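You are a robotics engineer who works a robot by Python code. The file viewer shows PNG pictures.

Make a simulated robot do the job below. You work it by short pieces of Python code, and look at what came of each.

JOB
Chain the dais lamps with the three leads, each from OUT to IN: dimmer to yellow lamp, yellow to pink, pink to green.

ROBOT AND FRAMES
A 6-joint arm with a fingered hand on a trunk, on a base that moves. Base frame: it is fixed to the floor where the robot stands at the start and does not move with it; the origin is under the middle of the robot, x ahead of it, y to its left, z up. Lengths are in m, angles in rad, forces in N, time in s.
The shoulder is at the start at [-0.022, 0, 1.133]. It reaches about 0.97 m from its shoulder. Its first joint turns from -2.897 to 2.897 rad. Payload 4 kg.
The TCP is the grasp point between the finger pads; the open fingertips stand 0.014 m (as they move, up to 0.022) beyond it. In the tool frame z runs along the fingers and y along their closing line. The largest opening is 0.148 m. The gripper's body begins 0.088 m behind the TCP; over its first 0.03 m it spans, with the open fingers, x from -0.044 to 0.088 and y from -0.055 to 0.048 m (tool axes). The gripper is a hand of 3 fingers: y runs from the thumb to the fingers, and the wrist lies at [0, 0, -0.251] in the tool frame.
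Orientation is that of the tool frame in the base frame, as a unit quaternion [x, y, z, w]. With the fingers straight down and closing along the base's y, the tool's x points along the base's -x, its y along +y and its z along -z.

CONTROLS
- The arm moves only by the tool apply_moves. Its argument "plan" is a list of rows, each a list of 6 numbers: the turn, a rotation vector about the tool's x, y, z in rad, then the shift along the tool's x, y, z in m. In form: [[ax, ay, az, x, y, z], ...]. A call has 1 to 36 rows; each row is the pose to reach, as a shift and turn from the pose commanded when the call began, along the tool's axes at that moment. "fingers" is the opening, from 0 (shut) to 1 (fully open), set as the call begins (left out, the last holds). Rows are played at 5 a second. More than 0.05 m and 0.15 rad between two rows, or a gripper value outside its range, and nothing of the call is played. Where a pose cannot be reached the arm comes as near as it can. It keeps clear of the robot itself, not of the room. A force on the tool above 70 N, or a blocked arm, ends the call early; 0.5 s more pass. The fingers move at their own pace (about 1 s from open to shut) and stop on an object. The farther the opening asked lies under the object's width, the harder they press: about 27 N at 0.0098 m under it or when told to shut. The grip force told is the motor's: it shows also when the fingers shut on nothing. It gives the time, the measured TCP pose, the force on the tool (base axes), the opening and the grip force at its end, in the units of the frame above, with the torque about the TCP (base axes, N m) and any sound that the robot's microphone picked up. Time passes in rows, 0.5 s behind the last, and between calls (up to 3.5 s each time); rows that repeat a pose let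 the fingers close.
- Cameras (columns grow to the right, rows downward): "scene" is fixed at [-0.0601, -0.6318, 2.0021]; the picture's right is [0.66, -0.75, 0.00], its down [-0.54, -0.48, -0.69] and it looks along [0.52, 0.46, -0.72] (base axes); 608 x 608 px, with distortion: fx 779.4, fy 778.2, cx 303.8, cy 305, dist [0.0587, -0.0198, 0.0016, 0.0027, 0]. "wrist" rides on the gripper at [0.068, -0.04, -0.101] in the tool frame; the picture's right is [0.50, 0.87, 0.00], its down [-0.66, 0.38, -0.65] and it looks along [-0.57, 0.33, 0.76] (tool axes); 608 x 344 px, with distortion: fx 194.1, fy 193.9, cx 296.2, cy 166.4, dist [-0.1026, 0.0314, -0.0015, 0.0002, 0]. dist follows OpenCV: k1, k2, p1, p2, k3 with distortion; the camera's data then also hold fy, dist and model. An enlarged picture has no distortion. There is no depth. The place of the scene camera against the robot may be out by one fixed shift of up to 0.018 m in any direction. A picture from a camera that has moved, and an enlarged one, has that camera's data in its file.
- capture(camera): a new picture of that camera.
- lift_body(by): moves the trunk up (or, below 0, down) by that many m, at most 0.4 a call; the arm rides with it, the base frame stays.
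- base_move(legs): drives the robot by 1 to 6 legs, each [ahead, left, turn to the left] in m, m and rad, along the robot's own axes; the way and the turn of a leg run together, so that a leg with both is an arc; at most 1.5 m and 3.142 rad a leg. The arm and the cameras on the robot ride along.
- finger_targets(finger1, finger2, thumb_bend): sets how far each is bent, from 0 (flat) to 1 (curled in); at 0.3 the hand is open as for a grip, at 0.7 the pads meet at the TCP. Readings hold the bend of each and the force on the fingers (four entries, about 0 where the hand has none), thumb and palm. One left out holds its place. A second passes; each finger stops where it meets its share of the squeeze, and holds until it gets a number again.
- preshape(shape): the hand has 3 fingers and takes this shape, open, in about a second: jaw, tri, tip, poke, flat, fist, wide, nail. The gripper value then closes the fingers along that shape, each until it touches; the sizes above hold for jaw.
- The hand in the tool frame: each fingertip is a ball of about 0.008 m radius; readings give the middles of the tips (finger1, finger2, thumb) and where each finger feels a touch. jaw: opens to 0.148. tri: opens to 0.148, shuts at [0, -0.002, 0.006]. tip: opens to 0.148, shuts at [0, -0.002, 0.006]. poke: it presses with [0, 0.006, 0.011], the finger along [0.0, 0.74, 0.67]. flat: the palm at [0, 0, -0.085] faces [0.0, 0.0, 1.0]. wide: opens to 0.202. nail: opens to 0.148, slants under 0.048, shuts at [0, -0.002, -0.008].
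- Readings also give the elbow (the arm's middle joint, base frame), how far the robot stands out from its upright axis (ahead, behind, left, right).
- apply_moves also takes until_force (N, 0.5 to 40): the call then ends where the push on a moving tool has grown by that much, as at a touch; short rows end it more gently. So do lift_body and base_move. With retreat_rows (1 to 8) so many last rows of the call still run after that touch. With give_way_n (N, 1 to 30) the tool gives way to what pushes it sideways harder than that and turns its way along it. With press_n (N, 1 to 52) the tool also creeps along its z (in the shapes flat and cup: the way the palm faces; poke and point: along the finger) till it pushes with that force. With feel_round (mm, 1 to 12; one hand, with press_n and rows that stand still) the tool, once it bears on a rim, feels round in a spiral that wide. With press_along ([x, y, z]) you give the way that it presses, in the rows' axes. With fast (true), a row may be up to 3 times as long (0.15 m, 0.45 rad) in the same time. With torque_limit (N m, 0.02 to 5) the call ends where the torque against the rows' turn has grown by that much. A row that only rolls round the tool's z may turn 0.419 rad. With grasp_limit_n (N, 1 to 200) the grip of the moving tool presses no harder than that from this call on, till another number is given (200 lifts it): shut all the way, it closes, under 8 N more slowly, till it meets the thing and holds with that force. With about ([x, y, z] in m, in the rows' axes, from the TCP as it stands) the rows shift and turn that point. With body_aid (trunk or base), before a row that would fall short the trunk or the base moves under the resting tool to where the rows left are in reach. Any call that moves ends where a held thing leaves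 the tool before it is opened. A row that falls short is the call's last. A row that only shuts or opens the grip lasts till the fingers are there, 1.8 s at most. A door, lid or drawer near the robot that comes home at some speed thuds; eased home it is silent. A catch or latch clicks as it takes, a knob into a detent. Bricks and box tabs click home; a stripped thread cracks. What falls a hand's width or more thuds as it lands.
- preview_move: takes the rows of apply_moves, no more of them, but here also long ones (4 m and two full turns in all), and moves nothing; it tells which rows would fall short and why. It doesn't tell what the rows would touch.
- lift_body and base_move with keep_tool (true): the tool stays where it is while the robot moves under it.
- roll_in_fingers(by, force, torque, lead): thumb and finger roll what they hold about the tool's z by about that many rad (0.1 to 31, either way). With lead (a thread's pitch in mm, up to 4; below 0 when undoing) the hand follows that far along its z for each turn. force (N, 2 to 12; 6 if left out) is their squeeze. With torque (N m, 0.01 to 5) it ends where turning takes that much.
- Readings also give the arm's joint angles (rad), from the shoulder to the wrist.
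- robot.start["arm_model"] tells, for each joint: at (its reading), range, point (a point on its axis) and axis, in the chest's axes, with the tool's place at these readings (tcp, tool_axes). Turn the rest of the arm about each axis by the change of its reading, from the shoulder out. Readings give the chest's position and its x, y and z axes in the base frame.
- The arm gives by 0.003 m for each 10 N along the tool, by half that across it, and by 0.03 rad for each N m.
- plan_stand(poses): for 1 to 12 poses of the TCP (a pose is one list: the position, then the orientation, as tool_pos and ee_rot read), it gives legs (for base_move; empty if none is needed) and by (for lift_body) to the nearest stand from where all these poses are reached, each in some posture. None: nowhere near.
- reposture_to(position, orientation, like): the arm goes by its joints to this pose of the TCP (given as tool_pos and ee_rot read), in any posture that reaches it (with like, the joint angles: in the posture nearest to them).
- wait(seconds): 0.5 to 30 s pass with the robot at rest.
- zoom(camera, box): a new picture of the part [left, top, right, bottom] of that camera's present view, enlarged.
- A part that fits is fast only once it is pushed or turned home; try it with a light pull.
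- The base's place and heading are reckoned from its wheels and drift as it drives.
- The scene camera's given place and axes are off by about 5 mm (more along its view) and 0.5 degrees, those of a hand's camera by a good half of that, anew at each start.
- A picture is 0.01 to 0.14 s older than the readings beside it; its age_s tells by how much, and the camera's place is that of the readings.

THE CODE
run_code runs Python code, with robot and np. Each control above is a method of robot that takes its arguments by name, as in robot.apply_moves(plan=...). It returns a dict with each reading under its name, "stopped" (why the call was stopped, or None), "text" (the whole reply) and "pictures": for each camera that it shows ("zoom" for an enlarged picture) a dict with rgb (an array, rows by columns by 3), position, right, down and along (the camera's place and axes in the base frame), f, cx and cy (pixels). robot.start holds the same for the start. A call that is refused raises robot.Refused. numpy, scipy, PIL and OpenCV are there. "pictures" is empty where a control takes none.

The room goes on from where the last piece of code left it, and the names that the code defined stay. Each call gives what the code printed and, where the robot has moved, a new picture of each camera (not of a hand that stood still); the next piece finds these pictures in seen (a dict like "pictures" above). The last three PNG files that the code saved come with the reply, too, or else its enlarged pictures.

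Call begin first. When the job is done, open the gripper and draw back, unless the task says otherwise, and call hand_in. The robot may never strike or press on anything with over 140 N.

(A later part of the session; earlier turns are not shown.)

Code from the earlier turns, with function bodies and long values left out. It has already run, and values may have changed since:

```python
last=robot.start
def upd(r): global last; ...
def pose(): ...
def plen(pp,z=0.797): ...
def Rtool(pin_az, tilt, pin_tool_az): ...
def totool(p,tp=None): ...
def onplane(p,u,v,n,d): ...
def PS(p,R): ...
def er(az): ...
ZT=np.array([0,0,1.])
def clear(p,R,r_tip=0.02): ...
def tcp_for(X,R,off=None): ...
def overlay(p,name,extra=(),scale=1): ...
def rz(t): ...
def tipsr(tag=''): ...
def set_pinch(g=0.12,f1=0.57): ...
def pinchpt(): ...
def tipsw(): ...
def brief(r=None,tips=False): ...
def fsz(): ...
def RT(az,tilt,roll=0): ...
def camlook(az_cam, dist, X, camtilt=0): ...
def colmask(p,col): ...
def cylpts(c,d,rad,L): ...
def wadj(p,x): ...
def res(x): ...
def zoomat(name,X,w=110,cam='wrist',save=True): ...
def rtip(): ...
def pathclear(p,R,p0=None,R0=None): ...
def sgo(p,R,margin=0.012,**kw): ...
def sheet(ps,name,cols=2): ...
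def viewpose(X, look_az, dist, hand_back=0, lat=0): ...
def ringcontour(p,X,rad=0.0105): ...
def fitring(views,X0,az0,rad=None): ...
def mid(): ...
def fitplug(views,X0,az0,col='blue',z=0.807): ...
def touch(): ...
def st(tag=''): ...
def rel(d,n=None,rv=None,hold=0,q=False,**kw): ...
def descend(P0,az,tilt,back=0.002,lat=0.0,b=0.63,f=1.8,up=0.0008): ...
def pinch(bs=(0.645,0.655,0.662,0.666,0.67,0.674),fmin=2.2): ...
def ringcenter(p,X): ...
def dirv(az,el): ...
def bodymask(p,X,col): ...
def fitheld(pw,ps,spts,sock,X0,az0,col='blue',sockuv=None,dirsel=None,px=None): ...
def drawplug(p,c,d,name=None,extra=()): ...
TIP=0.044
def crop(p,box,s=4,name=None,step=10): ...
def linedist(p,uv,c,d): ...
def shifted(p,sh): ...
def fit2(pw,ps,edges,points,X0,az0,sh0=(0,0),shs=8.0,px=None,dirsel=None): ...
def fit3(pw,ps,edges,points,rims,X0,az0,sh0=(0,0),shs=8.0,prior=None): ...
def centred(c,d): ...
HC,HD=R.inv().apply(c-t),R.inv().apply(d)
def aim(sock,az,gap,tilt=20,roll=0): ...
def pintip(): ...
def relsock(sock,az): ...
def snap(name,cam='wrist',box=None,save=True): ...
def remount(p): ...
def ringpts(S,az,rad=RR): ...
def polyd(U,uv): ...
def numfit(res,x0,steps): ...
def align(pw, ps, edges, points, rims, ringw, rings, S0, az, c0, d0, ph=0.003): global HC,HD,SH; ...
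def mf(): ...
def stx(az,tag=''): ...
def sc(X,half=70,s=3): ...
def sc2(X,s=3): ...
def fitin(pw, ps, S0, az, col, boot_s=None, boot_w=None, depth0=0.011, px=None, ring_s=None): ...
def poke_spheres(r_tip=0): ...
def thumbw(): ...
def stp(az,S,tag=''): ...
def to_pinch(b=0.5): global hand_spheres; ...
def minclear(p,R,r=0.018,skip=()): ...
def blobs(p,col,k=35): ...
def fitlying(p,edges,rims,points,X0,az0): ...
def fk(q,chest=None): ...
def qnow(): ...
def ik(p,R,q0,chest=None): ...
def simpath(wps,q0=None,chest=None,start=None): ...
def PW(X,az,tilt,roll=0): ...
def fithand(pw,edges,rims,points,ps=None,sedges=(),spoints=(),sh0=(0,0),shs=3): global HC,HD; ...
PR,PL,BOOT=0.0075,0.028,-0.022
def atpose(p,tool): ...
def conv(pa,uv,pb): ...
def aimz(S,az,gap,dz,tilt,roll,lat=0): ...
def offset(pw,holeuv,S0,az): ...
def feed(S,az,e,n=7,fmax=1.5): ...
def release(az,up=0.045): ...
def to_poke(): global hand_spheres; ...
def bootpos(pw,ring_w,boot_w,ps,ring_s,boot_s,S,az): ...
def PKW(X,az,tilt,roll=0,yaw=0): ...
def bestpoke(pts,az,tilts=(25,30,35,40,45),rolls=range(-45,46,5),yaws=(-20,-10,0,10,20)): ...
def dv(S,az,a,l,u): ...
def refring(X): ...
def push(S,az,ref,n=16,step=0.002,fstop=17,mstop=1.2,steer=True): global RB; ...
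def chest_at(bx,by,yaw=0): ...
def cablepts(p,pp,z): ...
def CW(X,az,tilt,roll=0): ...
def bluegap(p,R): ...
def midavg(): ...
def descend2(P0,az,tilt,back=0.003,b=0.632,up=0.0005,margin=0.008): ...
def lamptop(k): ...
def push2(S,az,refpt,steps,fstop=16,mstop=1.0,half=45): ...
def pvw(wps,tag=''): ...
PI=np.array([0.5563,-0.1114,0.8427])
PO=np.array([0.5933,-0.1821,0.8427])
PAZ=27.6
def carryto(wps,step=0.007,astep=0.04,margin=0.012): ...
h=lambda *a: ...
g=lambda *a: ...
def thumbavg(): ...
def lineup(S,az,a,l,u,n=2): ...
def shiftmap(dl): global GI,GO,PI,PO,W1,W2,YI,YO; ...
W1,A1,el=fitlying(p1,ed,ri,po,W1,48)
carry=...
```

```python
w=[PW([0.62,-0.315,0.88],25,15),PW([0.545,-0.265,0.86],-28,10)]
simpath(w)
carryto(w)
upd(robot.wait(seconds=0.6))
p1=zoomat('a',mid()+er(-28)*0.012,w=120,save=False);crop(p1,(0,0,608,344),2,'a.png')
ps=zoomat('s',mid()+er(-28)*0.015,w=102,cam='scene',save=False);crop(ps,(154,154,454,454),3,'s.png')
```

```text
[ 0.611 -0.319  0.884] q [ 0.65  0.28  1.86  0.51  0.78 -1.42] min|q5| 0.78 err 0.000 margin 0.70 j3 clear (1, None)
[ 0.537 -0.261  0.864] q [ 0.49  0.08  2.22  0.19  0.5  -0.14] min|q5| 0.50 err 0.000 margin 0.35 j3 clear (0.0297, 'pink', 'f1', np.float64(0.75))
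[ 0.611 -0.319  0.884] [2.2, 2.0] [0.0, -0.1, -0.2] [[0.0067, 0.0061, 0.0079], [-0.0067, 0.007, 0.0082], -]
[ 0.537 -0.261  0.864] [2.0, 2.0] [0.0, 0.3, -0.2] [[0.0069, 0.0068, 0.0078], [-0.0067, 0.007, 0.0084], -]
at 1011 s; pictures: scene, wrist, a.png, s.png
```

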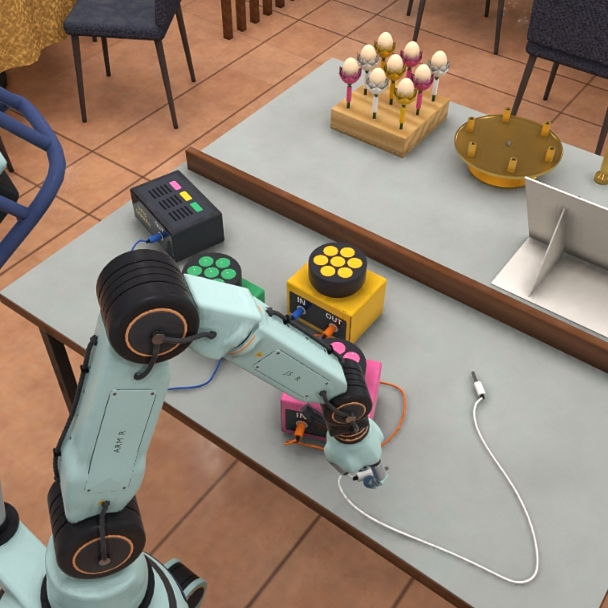

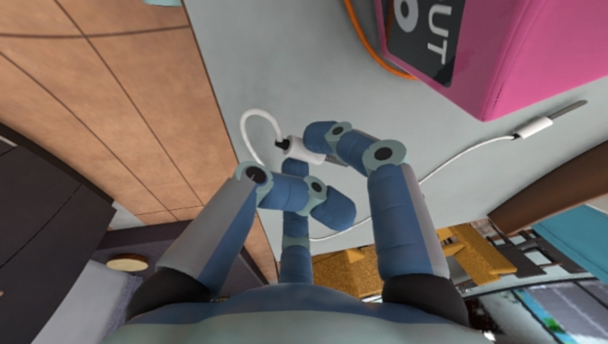

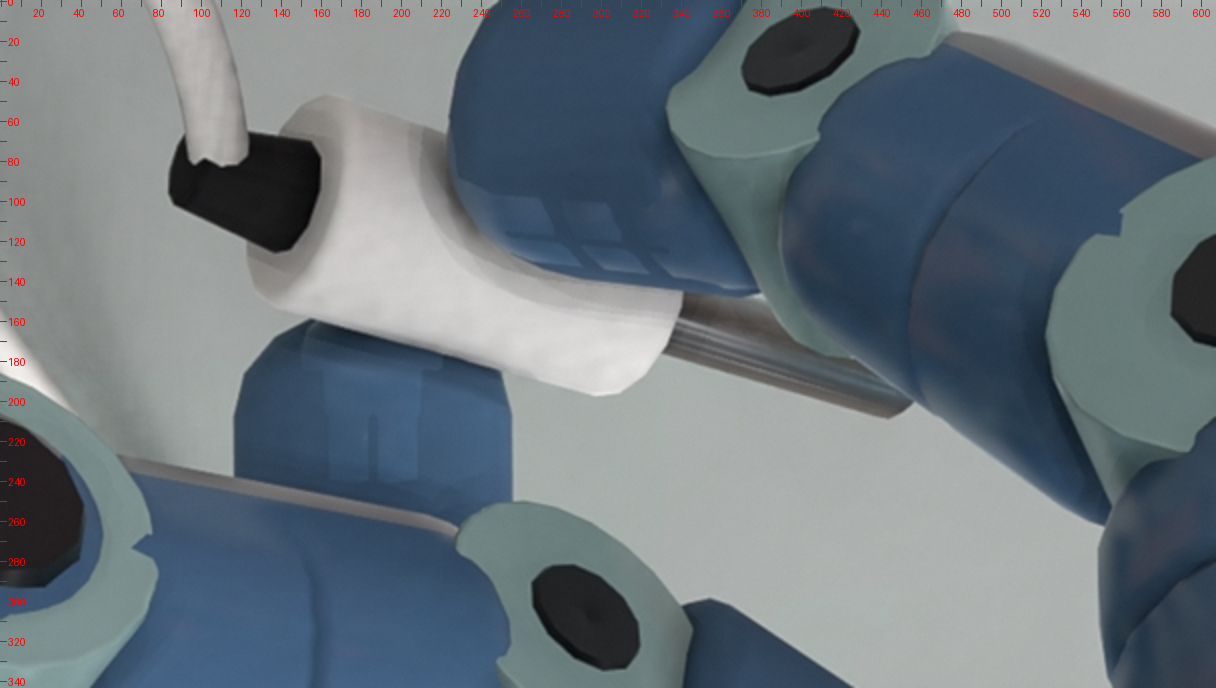

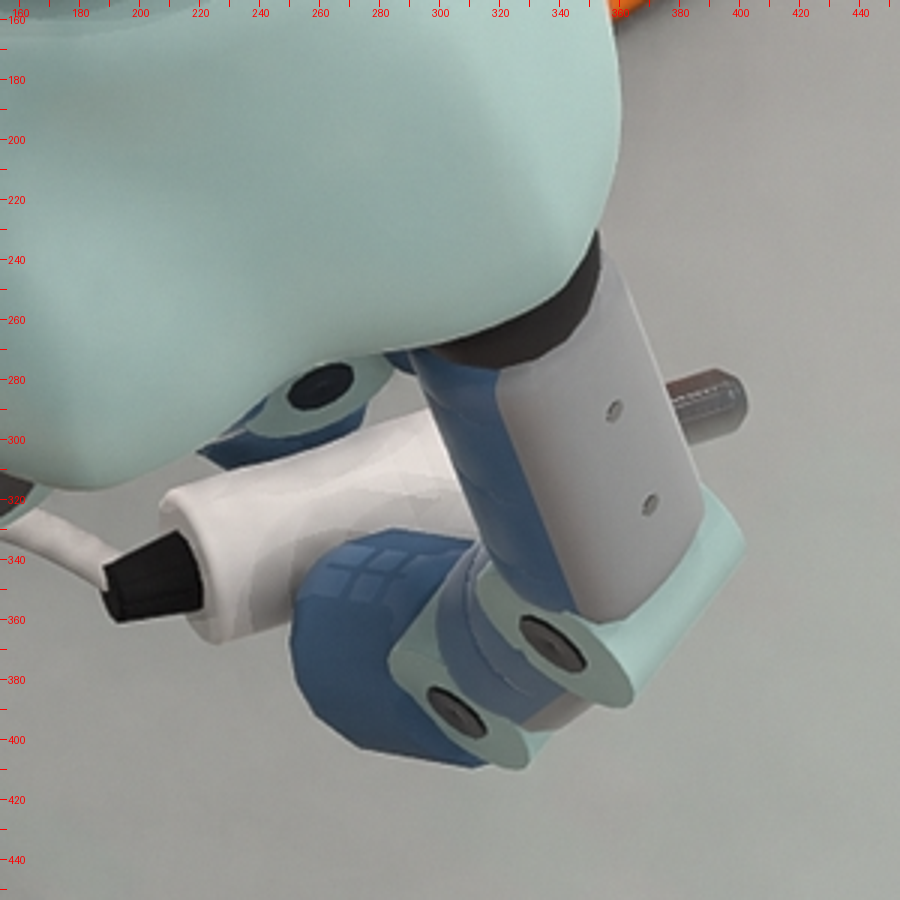

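```python
ed=[(h(290,312),PR),(h(500,370),PR),(h(580,392),PR),(h(350,100),PR),(h(440,131),PR),(h(675,358),.003),(h(870,414),.003),(h(745,297),.003)]
ri=[(-PL/2,h(247,255)),(-PL/2,h(254,286)),(-PL/2,h(291,113)),(PL/2,h(682,298)),(PL/2,h(671,338)),(PL/2,h(640,376))]
po=[(BOOT,h(188,172))]
se=[(g(180,489),PR),(g(420,410),PR),(g(225,644),PR),(g(285,625),PR),(g(670,383),.003),(g(712,369),.003),(g(695,445),.003),(g(730,433),.003)]
sp=[(TIP,g(750,394)),(BOOT,g(111,594))]
c,d=fithand(p1,ed,ri,po,ps,se,sp,sh0=(4,6),shs=5)
drawplug(p1,c,d,'b.png')
w=[aimz(PO-er(PAZ+90)*0.015,PAZ,0.025,0.006,15,0),aimz(PO,PAZ,0.008,0,15,0)];simpath(w)
carryto(w,step=0.005)
upd(robot.wait(seconds=0.6))
p1=zoomat('a',PO-er(PAZ)*0.025,w=120,save=False);t,R=p1['tool']
crop(drawplug(p1,t+R.apply(HC),R.apply(HD),extra=[PO]),(0,0,608,344),2,'a.png');print(relsock(PO,PAZ))
```

```text
in hand c [-0.0002  0.0084  0.0119] yaw(left+),pitch [ 0.8 12.5] sd [0.0003 0.0002 0.0005 0.1858 0.2926] sh [3.7 1.8]
 res [ 0.   0.1  0.1  0.1 -0.   0.4 -0.2 -0.1  0.5  1.  -0.2  0.4 -0.1  0.9  0.5 -1.  -0.4  0.6 -0.1 -0.1  0.2  0.4  0.5  0.2 -1.2 -0.1  1.1 -0.2 -0.4 -0.1 -0.8]
[ 0.529 -0.232  0.859] q [ 0.56  0.09  2.25  0.54  0.59 -1.45] min|q5| 0.49 err 0.000 margin 0.32 j3 clear (0.0344, 'pink', 'f1', np.float64(0.08))
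[ 0.538 -0.211  0.853] q [ 0.49  0.09  2.26  0.53  0.55 -1.39] min|q5| 0.55 err 0.000 margin 0.30 j3 clear (0.0356, 'pink', 'th', np.float64(1.0))
[ 0.529 -0.232  0.859] [2.0, 1.9] [-1.0, 0.3, 0.1] [[0.0062, 0.0065, 0.0068], [-0.0069, 0.0064, 0.0076], -]
[ 0.538 -0.211  0.853] [2.1, 2.0] [0.1, -1.1, 0.3] [[0.0071, 0.0059, 0.0063], [-0.0072, 0.0072, 0.0083], -]
(array([-7.3,  1.3, -0.5]), array([-0.2, -0.2]))
at 1018 s; pictures: scene, wrist, b.png, a.png
```

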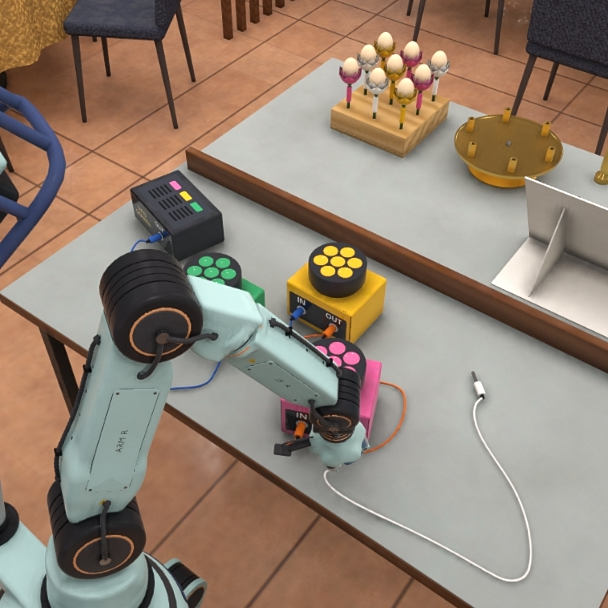

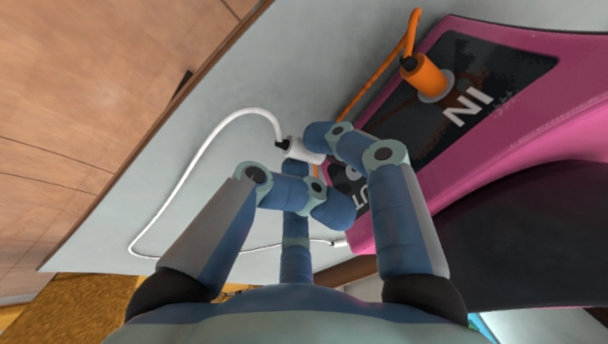

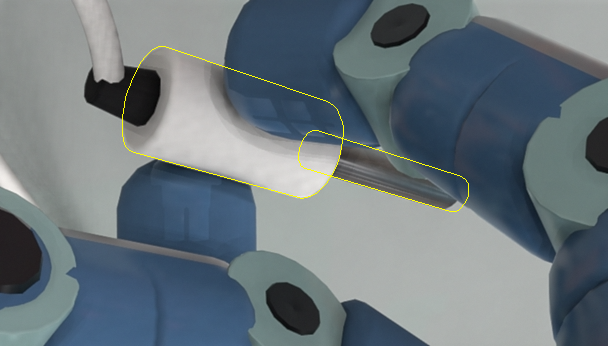

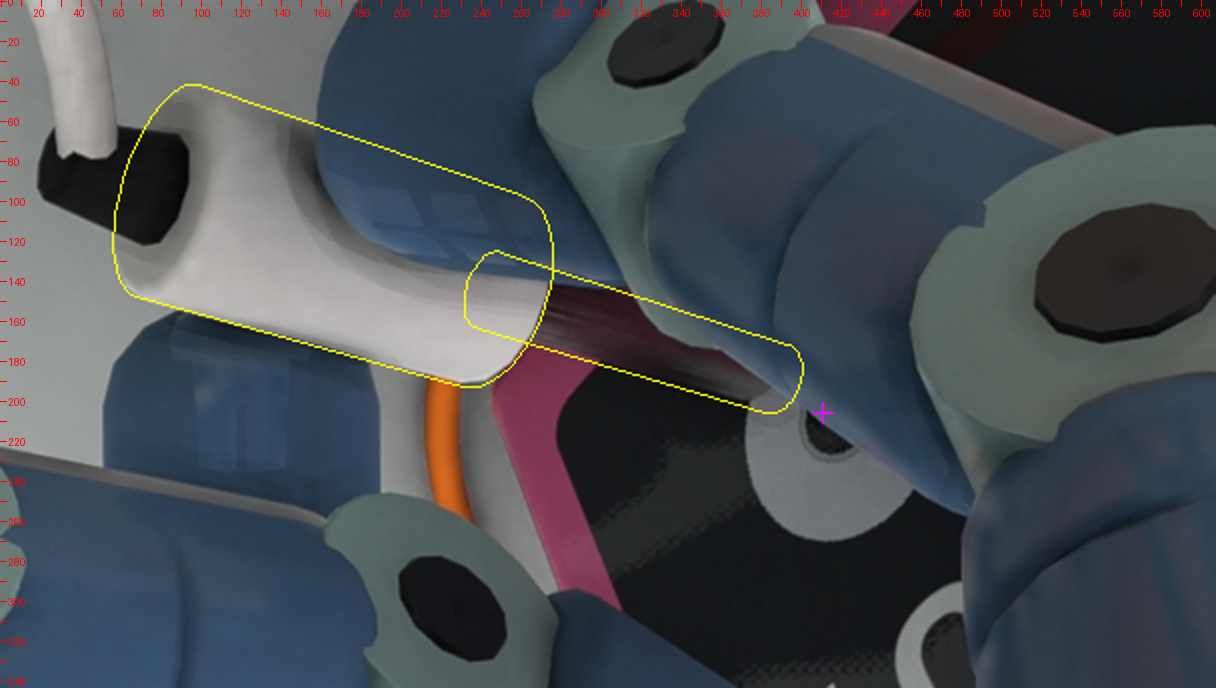

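```python
e=offset(p1,h(841,420),PO,PAZ)
ims=feed(PO,PAZ,e,n=8,fmax=1.2)
```

```text
tip-socket [-7.9  1.1 -1.4] S-S0 [0.7 1.  0.9]
-3 F(fwd,left,up) [ 0.1  0.3 -0. ] tips [[0.0131, 0.007, 0.0058], [-0.013, 0.0073, 0.006]] ff [2.0, 2.0] [[0.0076, 0.0067, 0.0077], [-0.0072, 0.0064, 0.0084], -]  []
0 F(fwd,left,up) [-0.   0.1 -0.3] tips [[0.0131, 0.007, 0.0058], [-0.013, 0.0073, 0.006]] ff [2.0, 2.0] [[0.0073, 0.0057, 0.0077], [-0.0074, 0.0081, 0.0083], -]  []
      (array([-1.9,  0.7,  1.3]), array([-0.2, -0.2]))
1 F(fwd,left,up) [ 0.1 -0.3 -0.4] tips [[0.0131, 0.007, 0.0058], [-0.013, 0.0073, 0.006]] ff [2.0, 2.0] [[0.0075, 0.0057, 0.0069], [-0.0072, 0.0069, 0.0078], -]  []
      (array([ 1.6, -0.5,  0.8]), array([-0.2, -0.2]))
2 F(fwd,left,up) [-0.   0.3  0.1] tips [[0.0131, 0.007, 0.0058], [-0.013, 0.0073, 0.006]] ff [2.0, 2.0] [[0.0079, 0.006, 0.0075], [-0.0072, 0.0071, 0.0084], -]  []
      (array([3.8, 0.4, 0.2]), array([-0.2, -0.2]))
3 F(fwd,left,up) [ 0.1  0.  -0.4] tips [[0.0131, 0.007, 0.0058], [-0.013, 0.0073, 0.006]] ff [2.0, 2.0] [[0.0074, 0.0062, 0.0073], [-0.0072, 0.0073, 0.0084], -]  []
      (array([5.6, 0.3, 0.4]), array([-0.2, -0.2]))
4 F(fwd,left,up) [-0.1 -0.3 -0. ] tips [[0.0131, 0.007, 0.0058], [-0.013, 0.0073, 0.006]] ff [2.1, 1.9] [[0.0067, 0.0069, 0.0067], [-0.0069, 0.0069, 0.0082], -]  []
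      (array([ 8.9, -0.8,  0.2]), array([-0.2, -0.2]))
5 F(fwd,left,up) [0.  0.1 0.1] tips [[0.0131, 0.007, 0.0058], [-0.013, 0.0073, 0.006]] ff [2.2, 1.9] [[0.0064, 0.0063, 0.007], [-0.0073, 0.0063, 0.008], -]  []
      (array([11.9, -2.4,  0.3]), array([-0.2, -0.2]))
  STOP: stopped in row 6: the held thing left the tool; the commanded pose is now the measured one
6 F(fwd,left,up) [-0.3  0.1  0.3] tips [[0.0132, 0.0078, 0.0059], [-0.0138, 0.0071, 0.006]] ff [0.1, 0.0]  stopped in row 6: the held thing left the tool; th []
      (array([13.8, -0.2,  1.3]), array([-0.2, -0.2]))
at 1030 s; pictures: scene, wrist, g.png
```

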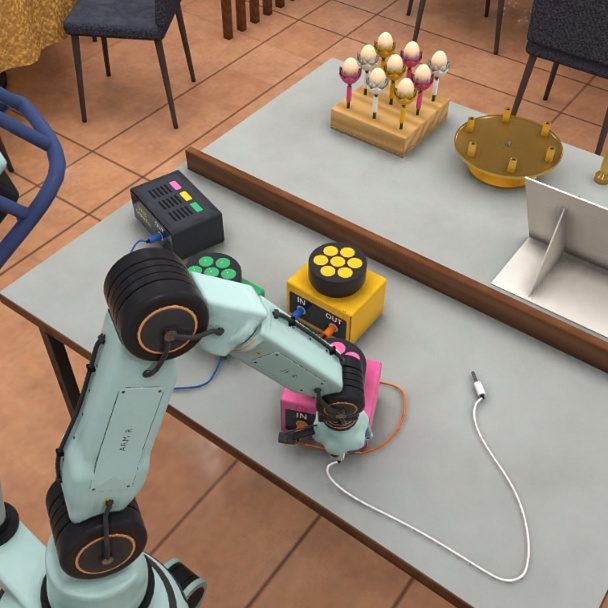

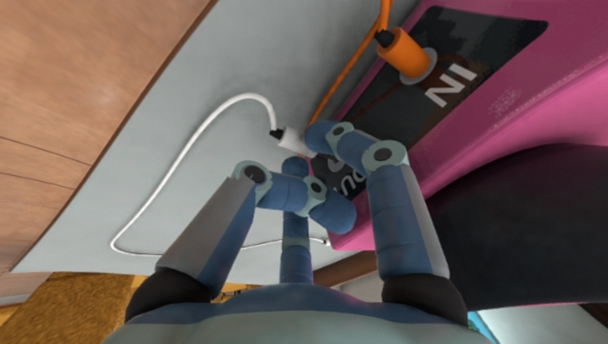

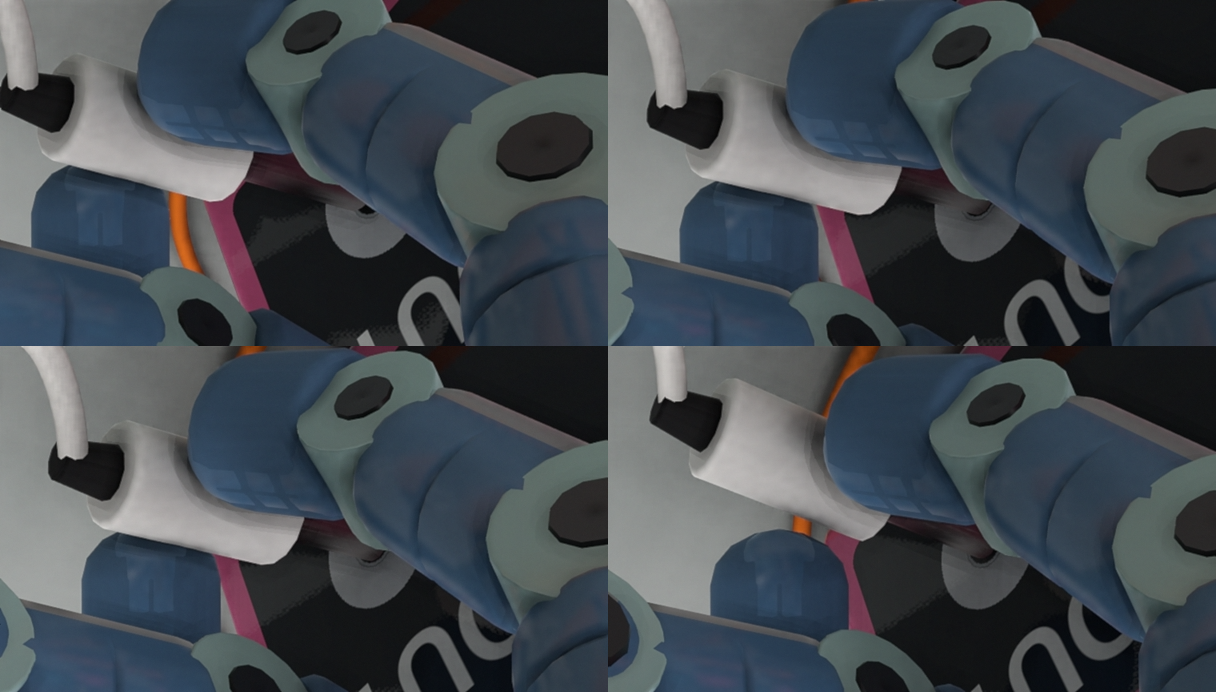

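```python
upd(robot.finger_targets(finger1=0.63,finger2=0.63));stx(PAZ,'open')
rel(ZT*0.03,n=6,hold=1,q=True,until_force=5)
rel(ZT*0.11-er(PAZ)*0.005,n=8,hold=3,q=True,until_force=5);print(clear(*pose(),0.023))
p1=zoomat('a',PO-er(PAZ)*0.028,w=100,save=False)
ps=zoomat('s',PO-er(PAZ)*0.028,w=102,cam='scene',save=False)
B0=dv(PO,PAZ,-0.055,0,0)
crop(drawplug(p1,dv(PO,PAZ,-0.033,0,0),er(PAZ),extra=[PO,B0]),(0,0,608,344),2,'a.png')
crop(drawplug(ps,dv(PO,PAZ,-0.033,0,0),er(PAZ),extra=[PO,B0]),(154,154,454,454),3,'s.png')
```

```text
open F(fwd,left,up) [ 0.1  0.1 -0.3] tips [[0.0187, 0.0106, 0.0057], [-0.0166, 0.0094, 0.0059]] ff [0.0, 0.0]   []
{}
at 1038 s; pictures: scene, wrist, a.png, s.png
```

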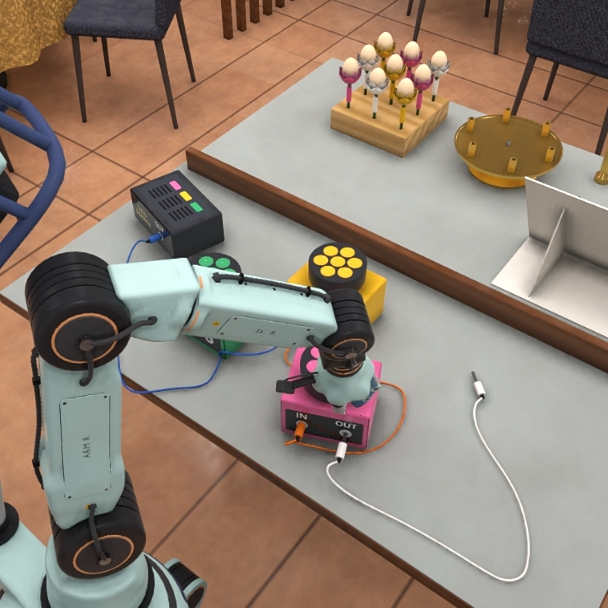

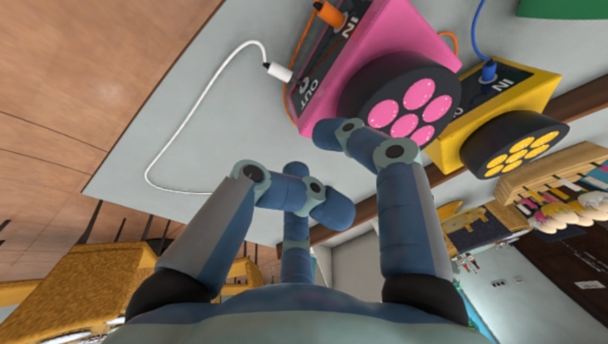

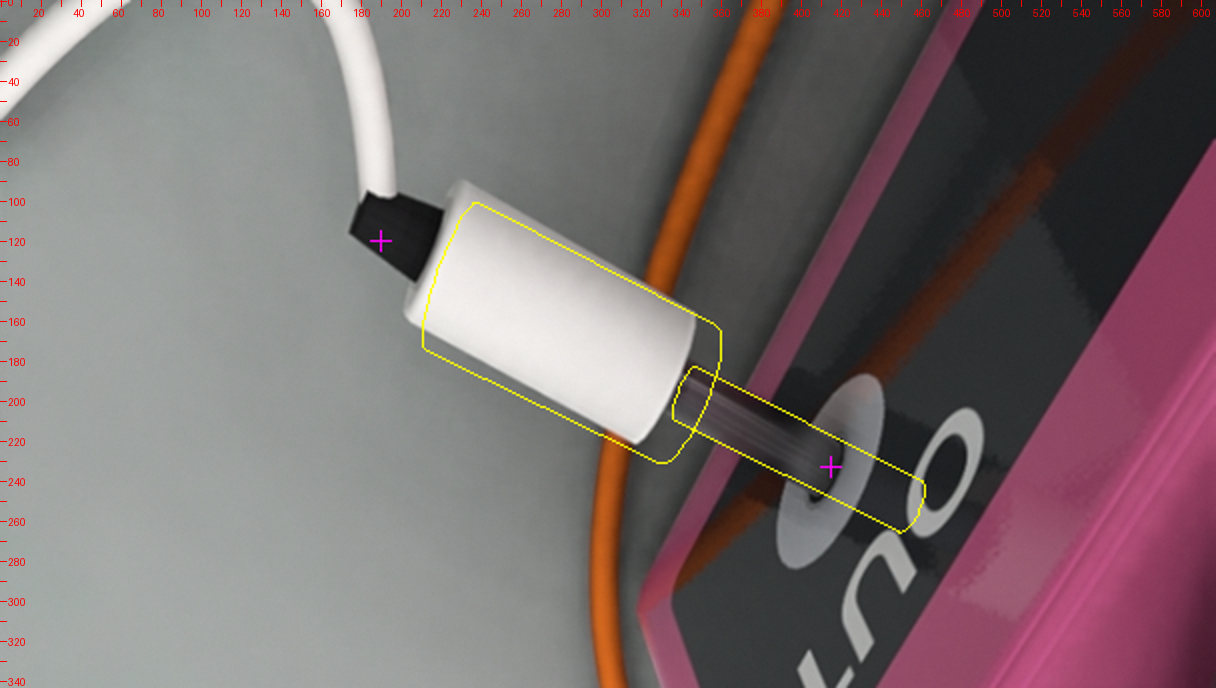

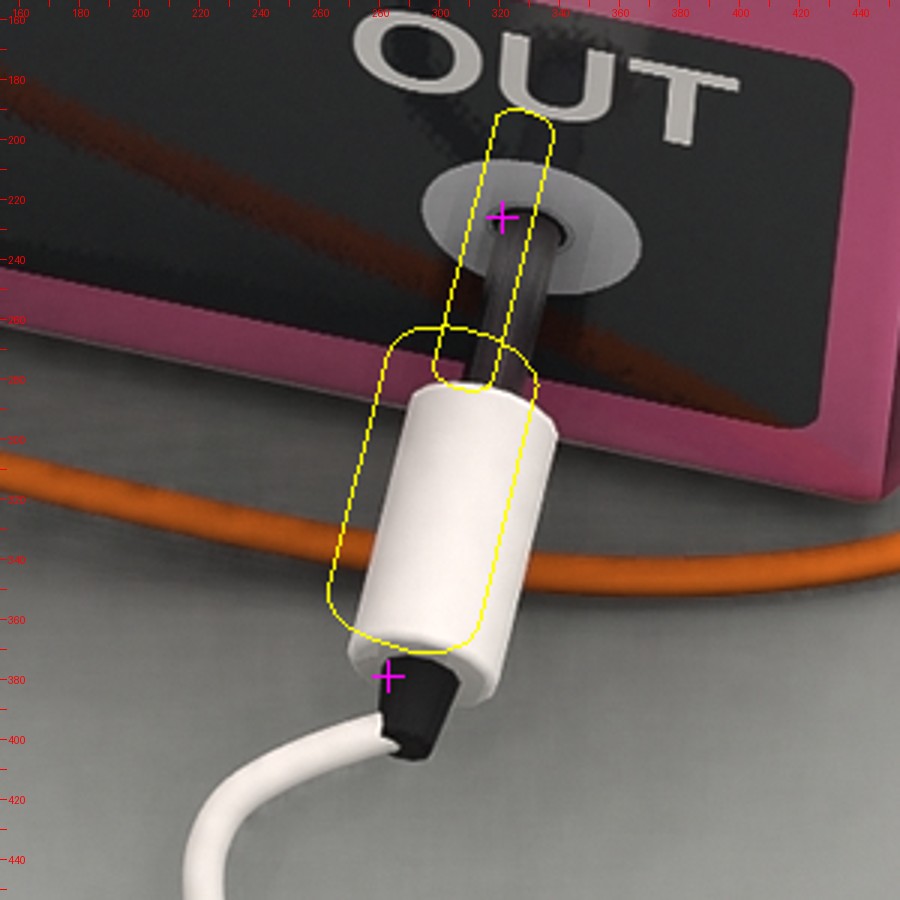

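```python
Bp=bootpos(p1,h(830,471),h(359,213),ps,g(531,227),g(409,747),PO,PAZ)
to_poke()
pts=[dv(PO,PAZ,-0.072,0,-0.005),dv(PO,PAZ,-0.041,0,-0.001)]
for tl,ro,ya in[(30,0,0),(32,-5,0),(35,-10,0),(35,0,0)]:
    w=[PKW(pts[0]+ZT*0.06,PAZ,tl,ro,ya),PKW(pts[0],PAZ,tl,ro,ya),PKW(pts[1],PAZ,tl,ro,ya)];pvw(w,(tl,ro,ya,minclear(*w[2])))
simpath([PKW(pts[0]+ZT*0.06,PAZ,32,-5),PKW(pts[0],PAZ,32,-5),PKW(pts[1],PAZ,32,-5)])
```

```text
boot-socket [-56.6  -0.2  -8.2] miss [0.0002 0.0002]
[[0.0177, 0.0097, -0.0334], [-0.0173, 0.0095, -0.0328], [0.0001, 0.0001, 0.006]]
(30, 0, 0, (0.0303, 'pink', 'f1')) 4 every row is in reach
(32, -5, 0, (0.0318, 'pink', 'f1')) 4 every row is in reach
(35, -10, 0, (0.0326, 'pink', 'th')) 4 every row is in reach
(35, 0, 0, (0.0326, 'pink', 'th')) 4 every row is in reach
[ 0.527 -0.216  0.903] q [ 0.72 -0.06  2.43  1.18  0.67 -2.18] min|q5| 0.67 err 0.000 margin 0.13 j3 clear (1, None)
[ 0.527 -0.216  0.843] q [ 0.7   0.11  2.48  1.48  0.6  -2.52] min|q5| 0.60 err 0.000 margin 0.09 j3 clear (0.029, 'table', 'th', np.float64(1.0))
[ 0.554 -0.202  0.847] q [ 0.61  0.11  2.44  1.48  0.55 -2.44] min|q5| 0.55 err 0.000 margin 0.13 j3 clear (0.0293, 'table', 'th', np.float64(0.08))
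at 1043 s; pictures: scene, wrist
```

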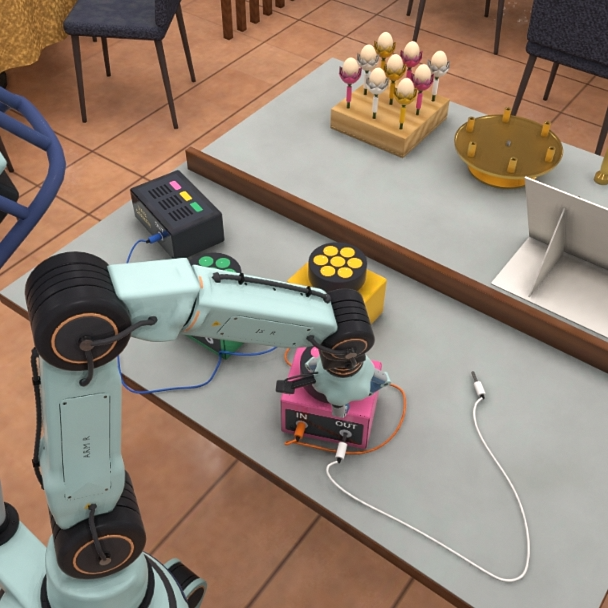

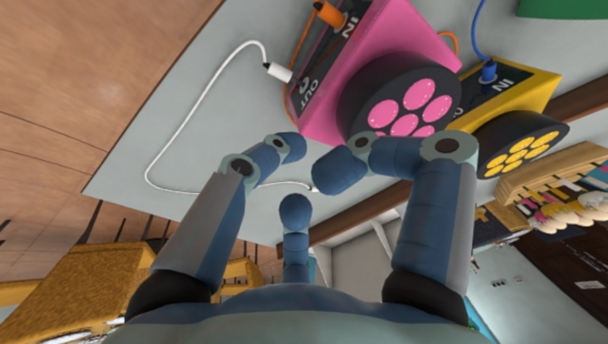

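```python
tl,ro=32,-5
sgo(*PKW(dv(PO,PAZ,-0.078,-0.009,0.06),PAZ,tl,ro),step=0.02,astep=0.08)
sgo(*PKW(dv(PO,PAZ,-0.078,-0.009,0.012),PAZ,tl,ro),step=0.012,hold=2);lineup(PO,PAZ,-0.077,-0.009,0.012,1)
rel(ZT*-0.02,n=5,hold=2,q=True,until_force=4);stp(PAZ,PO,'down')
lineup(PO,PAZ,-0.0685,-0.0005,-0.0088,4)
p1=zoomat('a',PO-er(PAZ)*0.05-ZT*0.007,w=120)
```

```text
err [ 0.1 -2.4 -1.4]
lined F [ 0.1 -0.2 -0. ] thumb-sock [-76.9  -8.9  11.7] tip [0.0001, 0.0001, 0.006] ff 0.0   []
down F [ 0.1 -0.3  0.1] thumb-sock [-76.9  -8.9  -7.6] tip [0.0001, 0.0001, 0.006] ff 0.0   []
err [ 8.4  8.6 -1.4]
err [2.5 1.5 0.3]
err [-0.2  1.5  1.2]
err [-0.6 -0.9  0.4]
lined F [-0.3 -0.   0.2] thumb-sock [-68.4  -1.   -7.7] tip [0.0001, 0.0001, 0.006] ff 0.0   []
at 1054 s; pictures: scene, wrist, a.png
```

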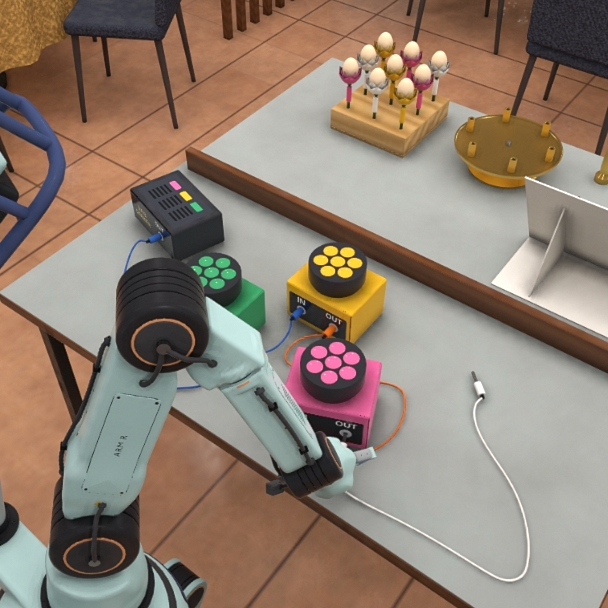

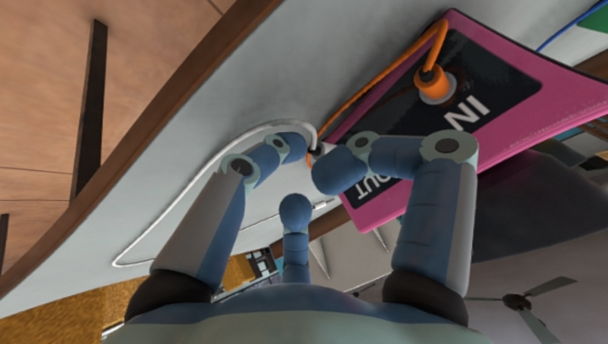

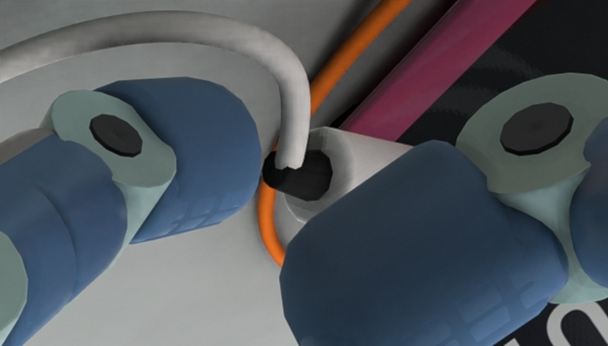

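```python
fw=er(PAZ);ims=[]
for a,u in[(0.003,0),(0.0018,0.0003),(0.0012,0.0015),(0.001,0.002),(0.001,0.002),(0.001,0.001)]:
    rel(fw*a+ZT*u,n=2,hold=4,q=True,until_force=8);stp(PAZ,PO,(a,u));ims.append(zoomat('f',PO-fw*0.05,w=120,save=False))
sheet(ims,'g.png')
```

```text
(0.003, 0) F [ 0.  -0.1 -0.2] thumb-sock [-67.8  -1.   -8. ] tip [0.0001, 0.0001, 0.006] ff 0.0   []
(0.0018, 0.0003) F [-0.1  0.1 -0.1] thumb-sock [-64.5  -0.9  -7.8] tip [0.0001, 0.0001, 0.006] ff 0.1   []
(0.0012, 0.0015) F [-0.6 -0.3 -0.3] thumb-sock [-64.8  -1.2  -5.7] tip [0.0003, -0.0002, 0.0052] ff 0.1   []
(0.001, 0.002) F [-1.  -0.  -0.3] thumb-sock [-62.8  -1.   -4.5] tip [0.0004, -0.0001, 0.0058] ff 0.6 [-, -, [0.0002, 0.0072, 0.008]]  []
(0.001, 0.002) F [-1.8  0.2 -0.3] thumb-sock [-62.8  -1.2  -2.3] tip [0.0004, -0.0001, 0.0058] ff 0.9 [-, -, [0.0, 0.0058, 0.0088]]  []
(0.001, 0.001) F [-2.4 -0.3 -0.9] thumb-sock [-60.3  -0.3  -0.7] tip [0.0004, -0.0001, 0.0058] ff 1.5 [-, -, [0.0006, 0.0061, 0.0086]]  []
at 1062 s; pictures: scene, wrist, g.png
```

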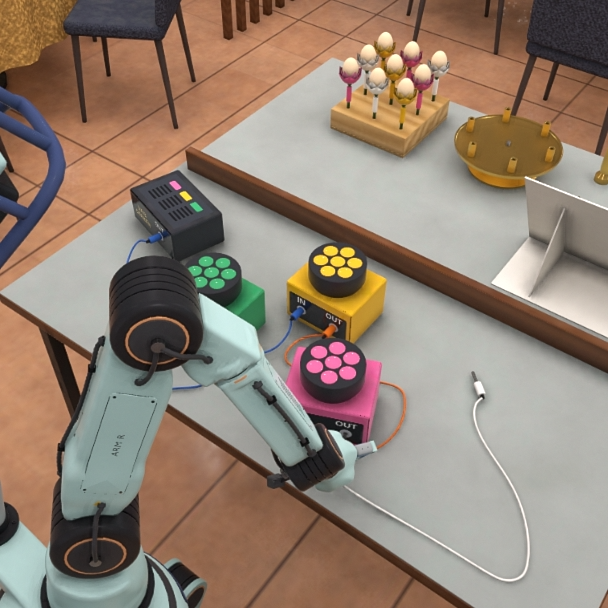

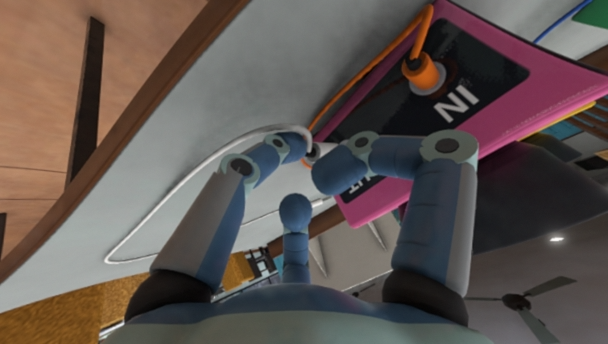

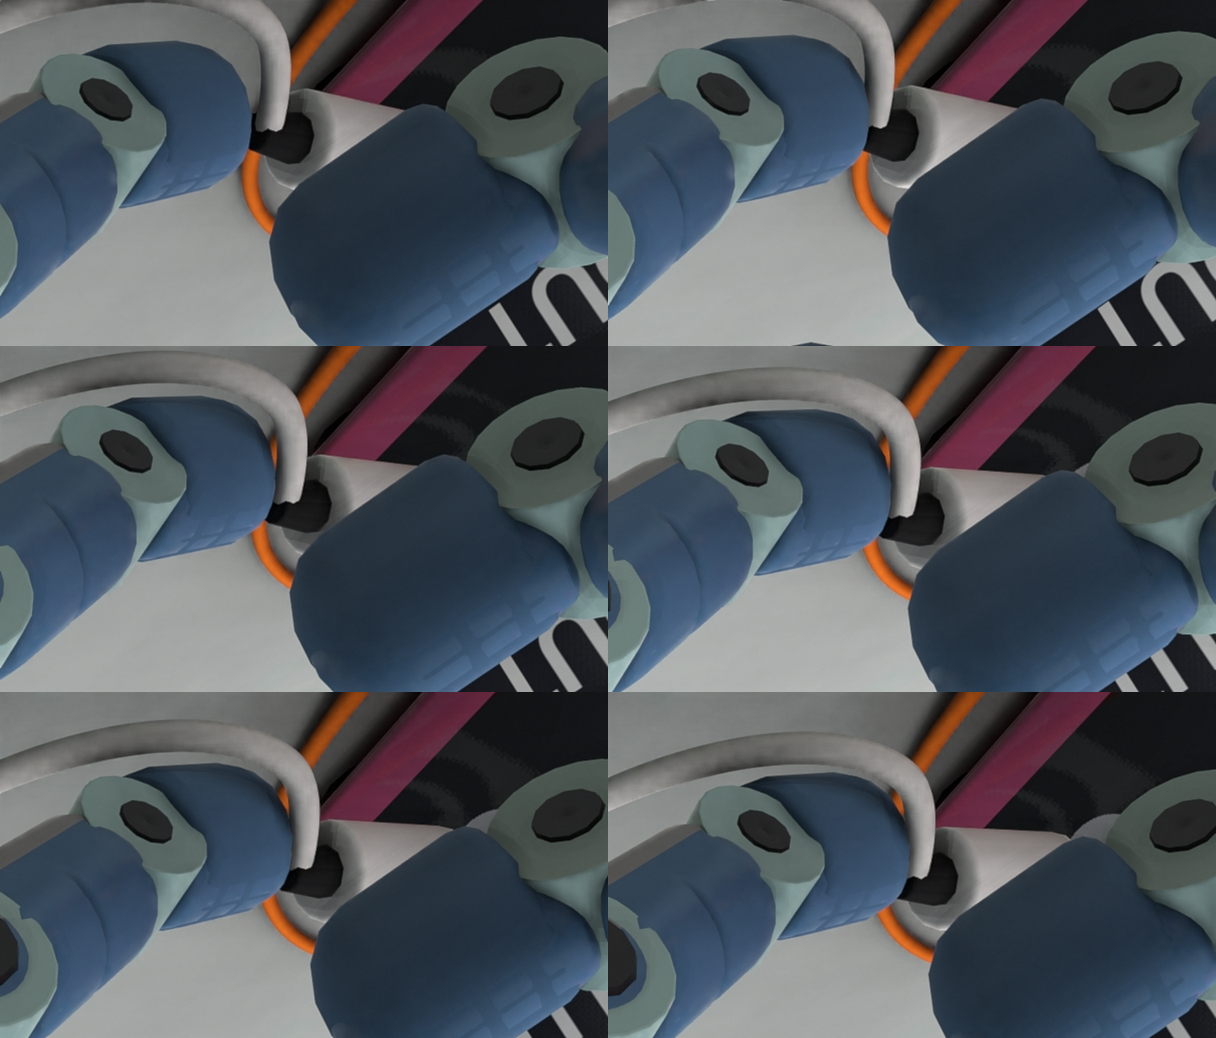

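```python
rel(fw*0.001-ZT*0.0008,n=2,hold=4,q=True,until_force=8);stp(PAZ,PO,'level')
push2(PO,PAZ,lamptop('pink'),[0.0025]*8+[0.0012]*4)
p1=zoomat('a',PO-er(PAZ)*0.03,w=120)
```

```text
level F [-3.9 -0.  -0.4] thumb-sock [-61.8  -1.5  -1.1] tip [0.0004, -0.0001, 0.0058] ff 2.5 [-, -, [0.0, 0.0058, 0.0094]]  []
0 moved 0.0 (1.00) F [-3.9  0.  -0.5] thumb-sock [-58.2  -0.7  -1.8] tip [0.0004, -0.0001, 0.0058] ff 2.3 [-, -, [-0.0004, 0.0058, 0.0093]]  []
1 moved 0.0 (1.00) F [-4.6  0.1 -0.5] thumb-sock [-56.   -0.5  -1.2] tip [0.0004, -0.0001, 0.0058] ff 2.9 [-, -, [-0.0001, 0.0061, 0.0088]]  []
2 moved 0.0 (1.00) F [-5.5  0.2 -0.7] thumb-sock [-52.7  -1.1  -1.7] tip [0.0005, -0.0003, 0.0061] ff 3.7 [-, -, [0.0, 0.0054, 0.0097]]  []
3 moved 0.0 (1.00) F [-7.3  0.1 -0.6] thumb-sock [-53.   -0.7  -1.2] tip [0.0001, -0.0001, 0.0053] ff 5.2 [-, -, [-0.0004, 0.0048, 0.0074]]  []
4 moved 0.0 (1.00) F [-10.7   0.   -0.8] thumb-sock [-52.3  -0.9  -1.4] tip [-0.0004, -0.0013, 0.0059] ff 8.5 [-, -, [-0.0001, 0.0039, 0.0081]]  []
5 moved 0.0 (1.00) F [-10.5   0.1  -1.3] thumb-sock [-48.7  -2.1  -1.1] tip [0.0001, 0.0004, 0.0065] ff 8.1 [-, -, [-0.0001, 0.0049, 0.0082]]  []
6 moved 0.0 (1.00) F [-10.8  -0.6  -1.5] thumb-sock [-45.7  -0.2  -2.1] tip [0.0001, 0.0004, 0.0065] ff 8.2 [-, -, [0.0002, 0.0055, 0.0092]]  []
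7 moved 0.0 (1.00) F [-10.4  -0.5  -1.3] thumb-sock [-41.3  -1.3  -1.8] tip [0.0001, 0.0004, 0.0065] ff 7.9 [-, -, [0.0004, 0.005, 0.0089]]  []
8 moved 0.0 (1.00) F [-10.9  -0.4  -2. ] thumb-sock [-41.5   0.7  -1.4] tip [0.0001, 0.0004, 0.0065] ff 8.6 [-, -, [-0.0002, 0.0035, 0.0086]]  []
9 moved 0.0 (1.00) F [-11.3   0.6  -1.8] thumb-sock [-39.7  -1.6  -2.1] tip [0.0001, 0.0004, 0.0065] ff 8.7 [-, -, [0.0004, 0.0053, 0.0082]]  []
10 moved 0.0 (1.00) F [-12.    0.   -1.8] thumb-sock [-40.2  -1.6  -1.7] tip [0.0001, 0.0004, 0.0065] ff 9.6 [-, -, [-0.0001, 0.0037, 0.01]]  []
11 moved 0.0 (1.00) F [-15.2   0.2  -1.5] thumb-sock [-42.1  -1.4  -2.1] tip [0.0003, -0.0017, 0.0057] ff 11.7 [-, -, [0.0001, 0.0034, 0.0093]]  []
home?
at 1081 s; pictures: scene, wrist, a.png
```

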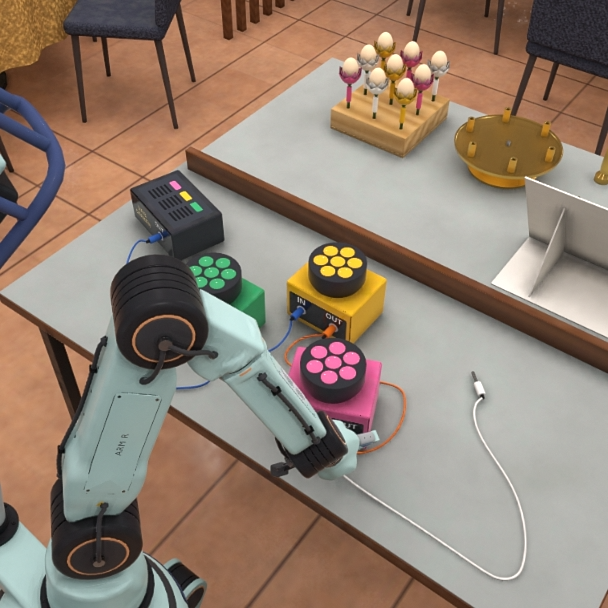

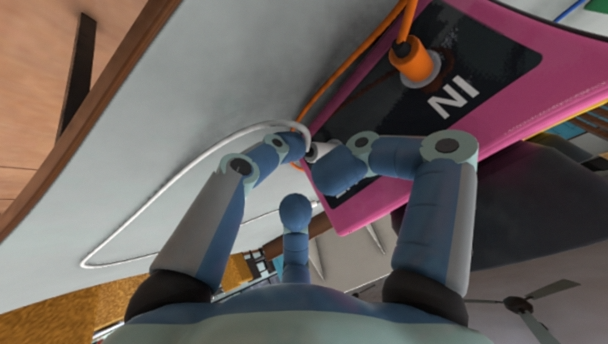

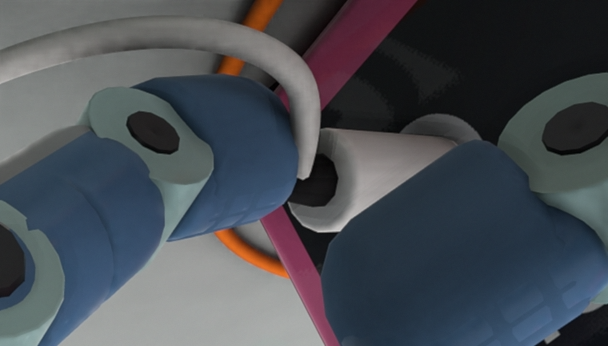

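```python
rel(-fw*0.012,n=4,hold=1,q=True);rel(-fw*0.006-er(PAZ+90)*0.004,n=2,hold=1,q=True);stp(PAZ,PO,'back')
rel(ZT*0.05,n=6,hold=2,q=True,until_force=5)
p1=zoomat('a',PO-fw*0.015,w=110,save=False)
rel(ZT*0.06,n=5,hold=2,q=True,until_force=5)
p2=zoomat('b',PO-fw*0.015,w=100,save=False)
sheet([p1,p2],'g.png')
t,R0=pose();sgo(t+ZT*0.04,R0,step=0.02);sgo(*PW([0.66,-0.28,1.02],40,12),step=0.025,hold=1)
to_pinch()
ps=zoomat('s',(PO+PI)/2-fw*0.02,w=120,cam='scene')
```

```text
back F [ 0.9 -0.4  1. ] thumb-sock [-52.9  -5.6  -2.2] tip [0.0003, 0.0005, 0.0064] ff 0.0   []
pinch shape [0.5, 0.5, 1.0] [(0.0449, 0.0056), (0.0446, 0.0061), (-0.0298, -0.0397)] [0.0, 0.0, 0.0, 0.0, 0.0, 0.1] w 0.0442 gf 0.0
at 1098 s; pictures: scene, wrist, g.png, s.png
```

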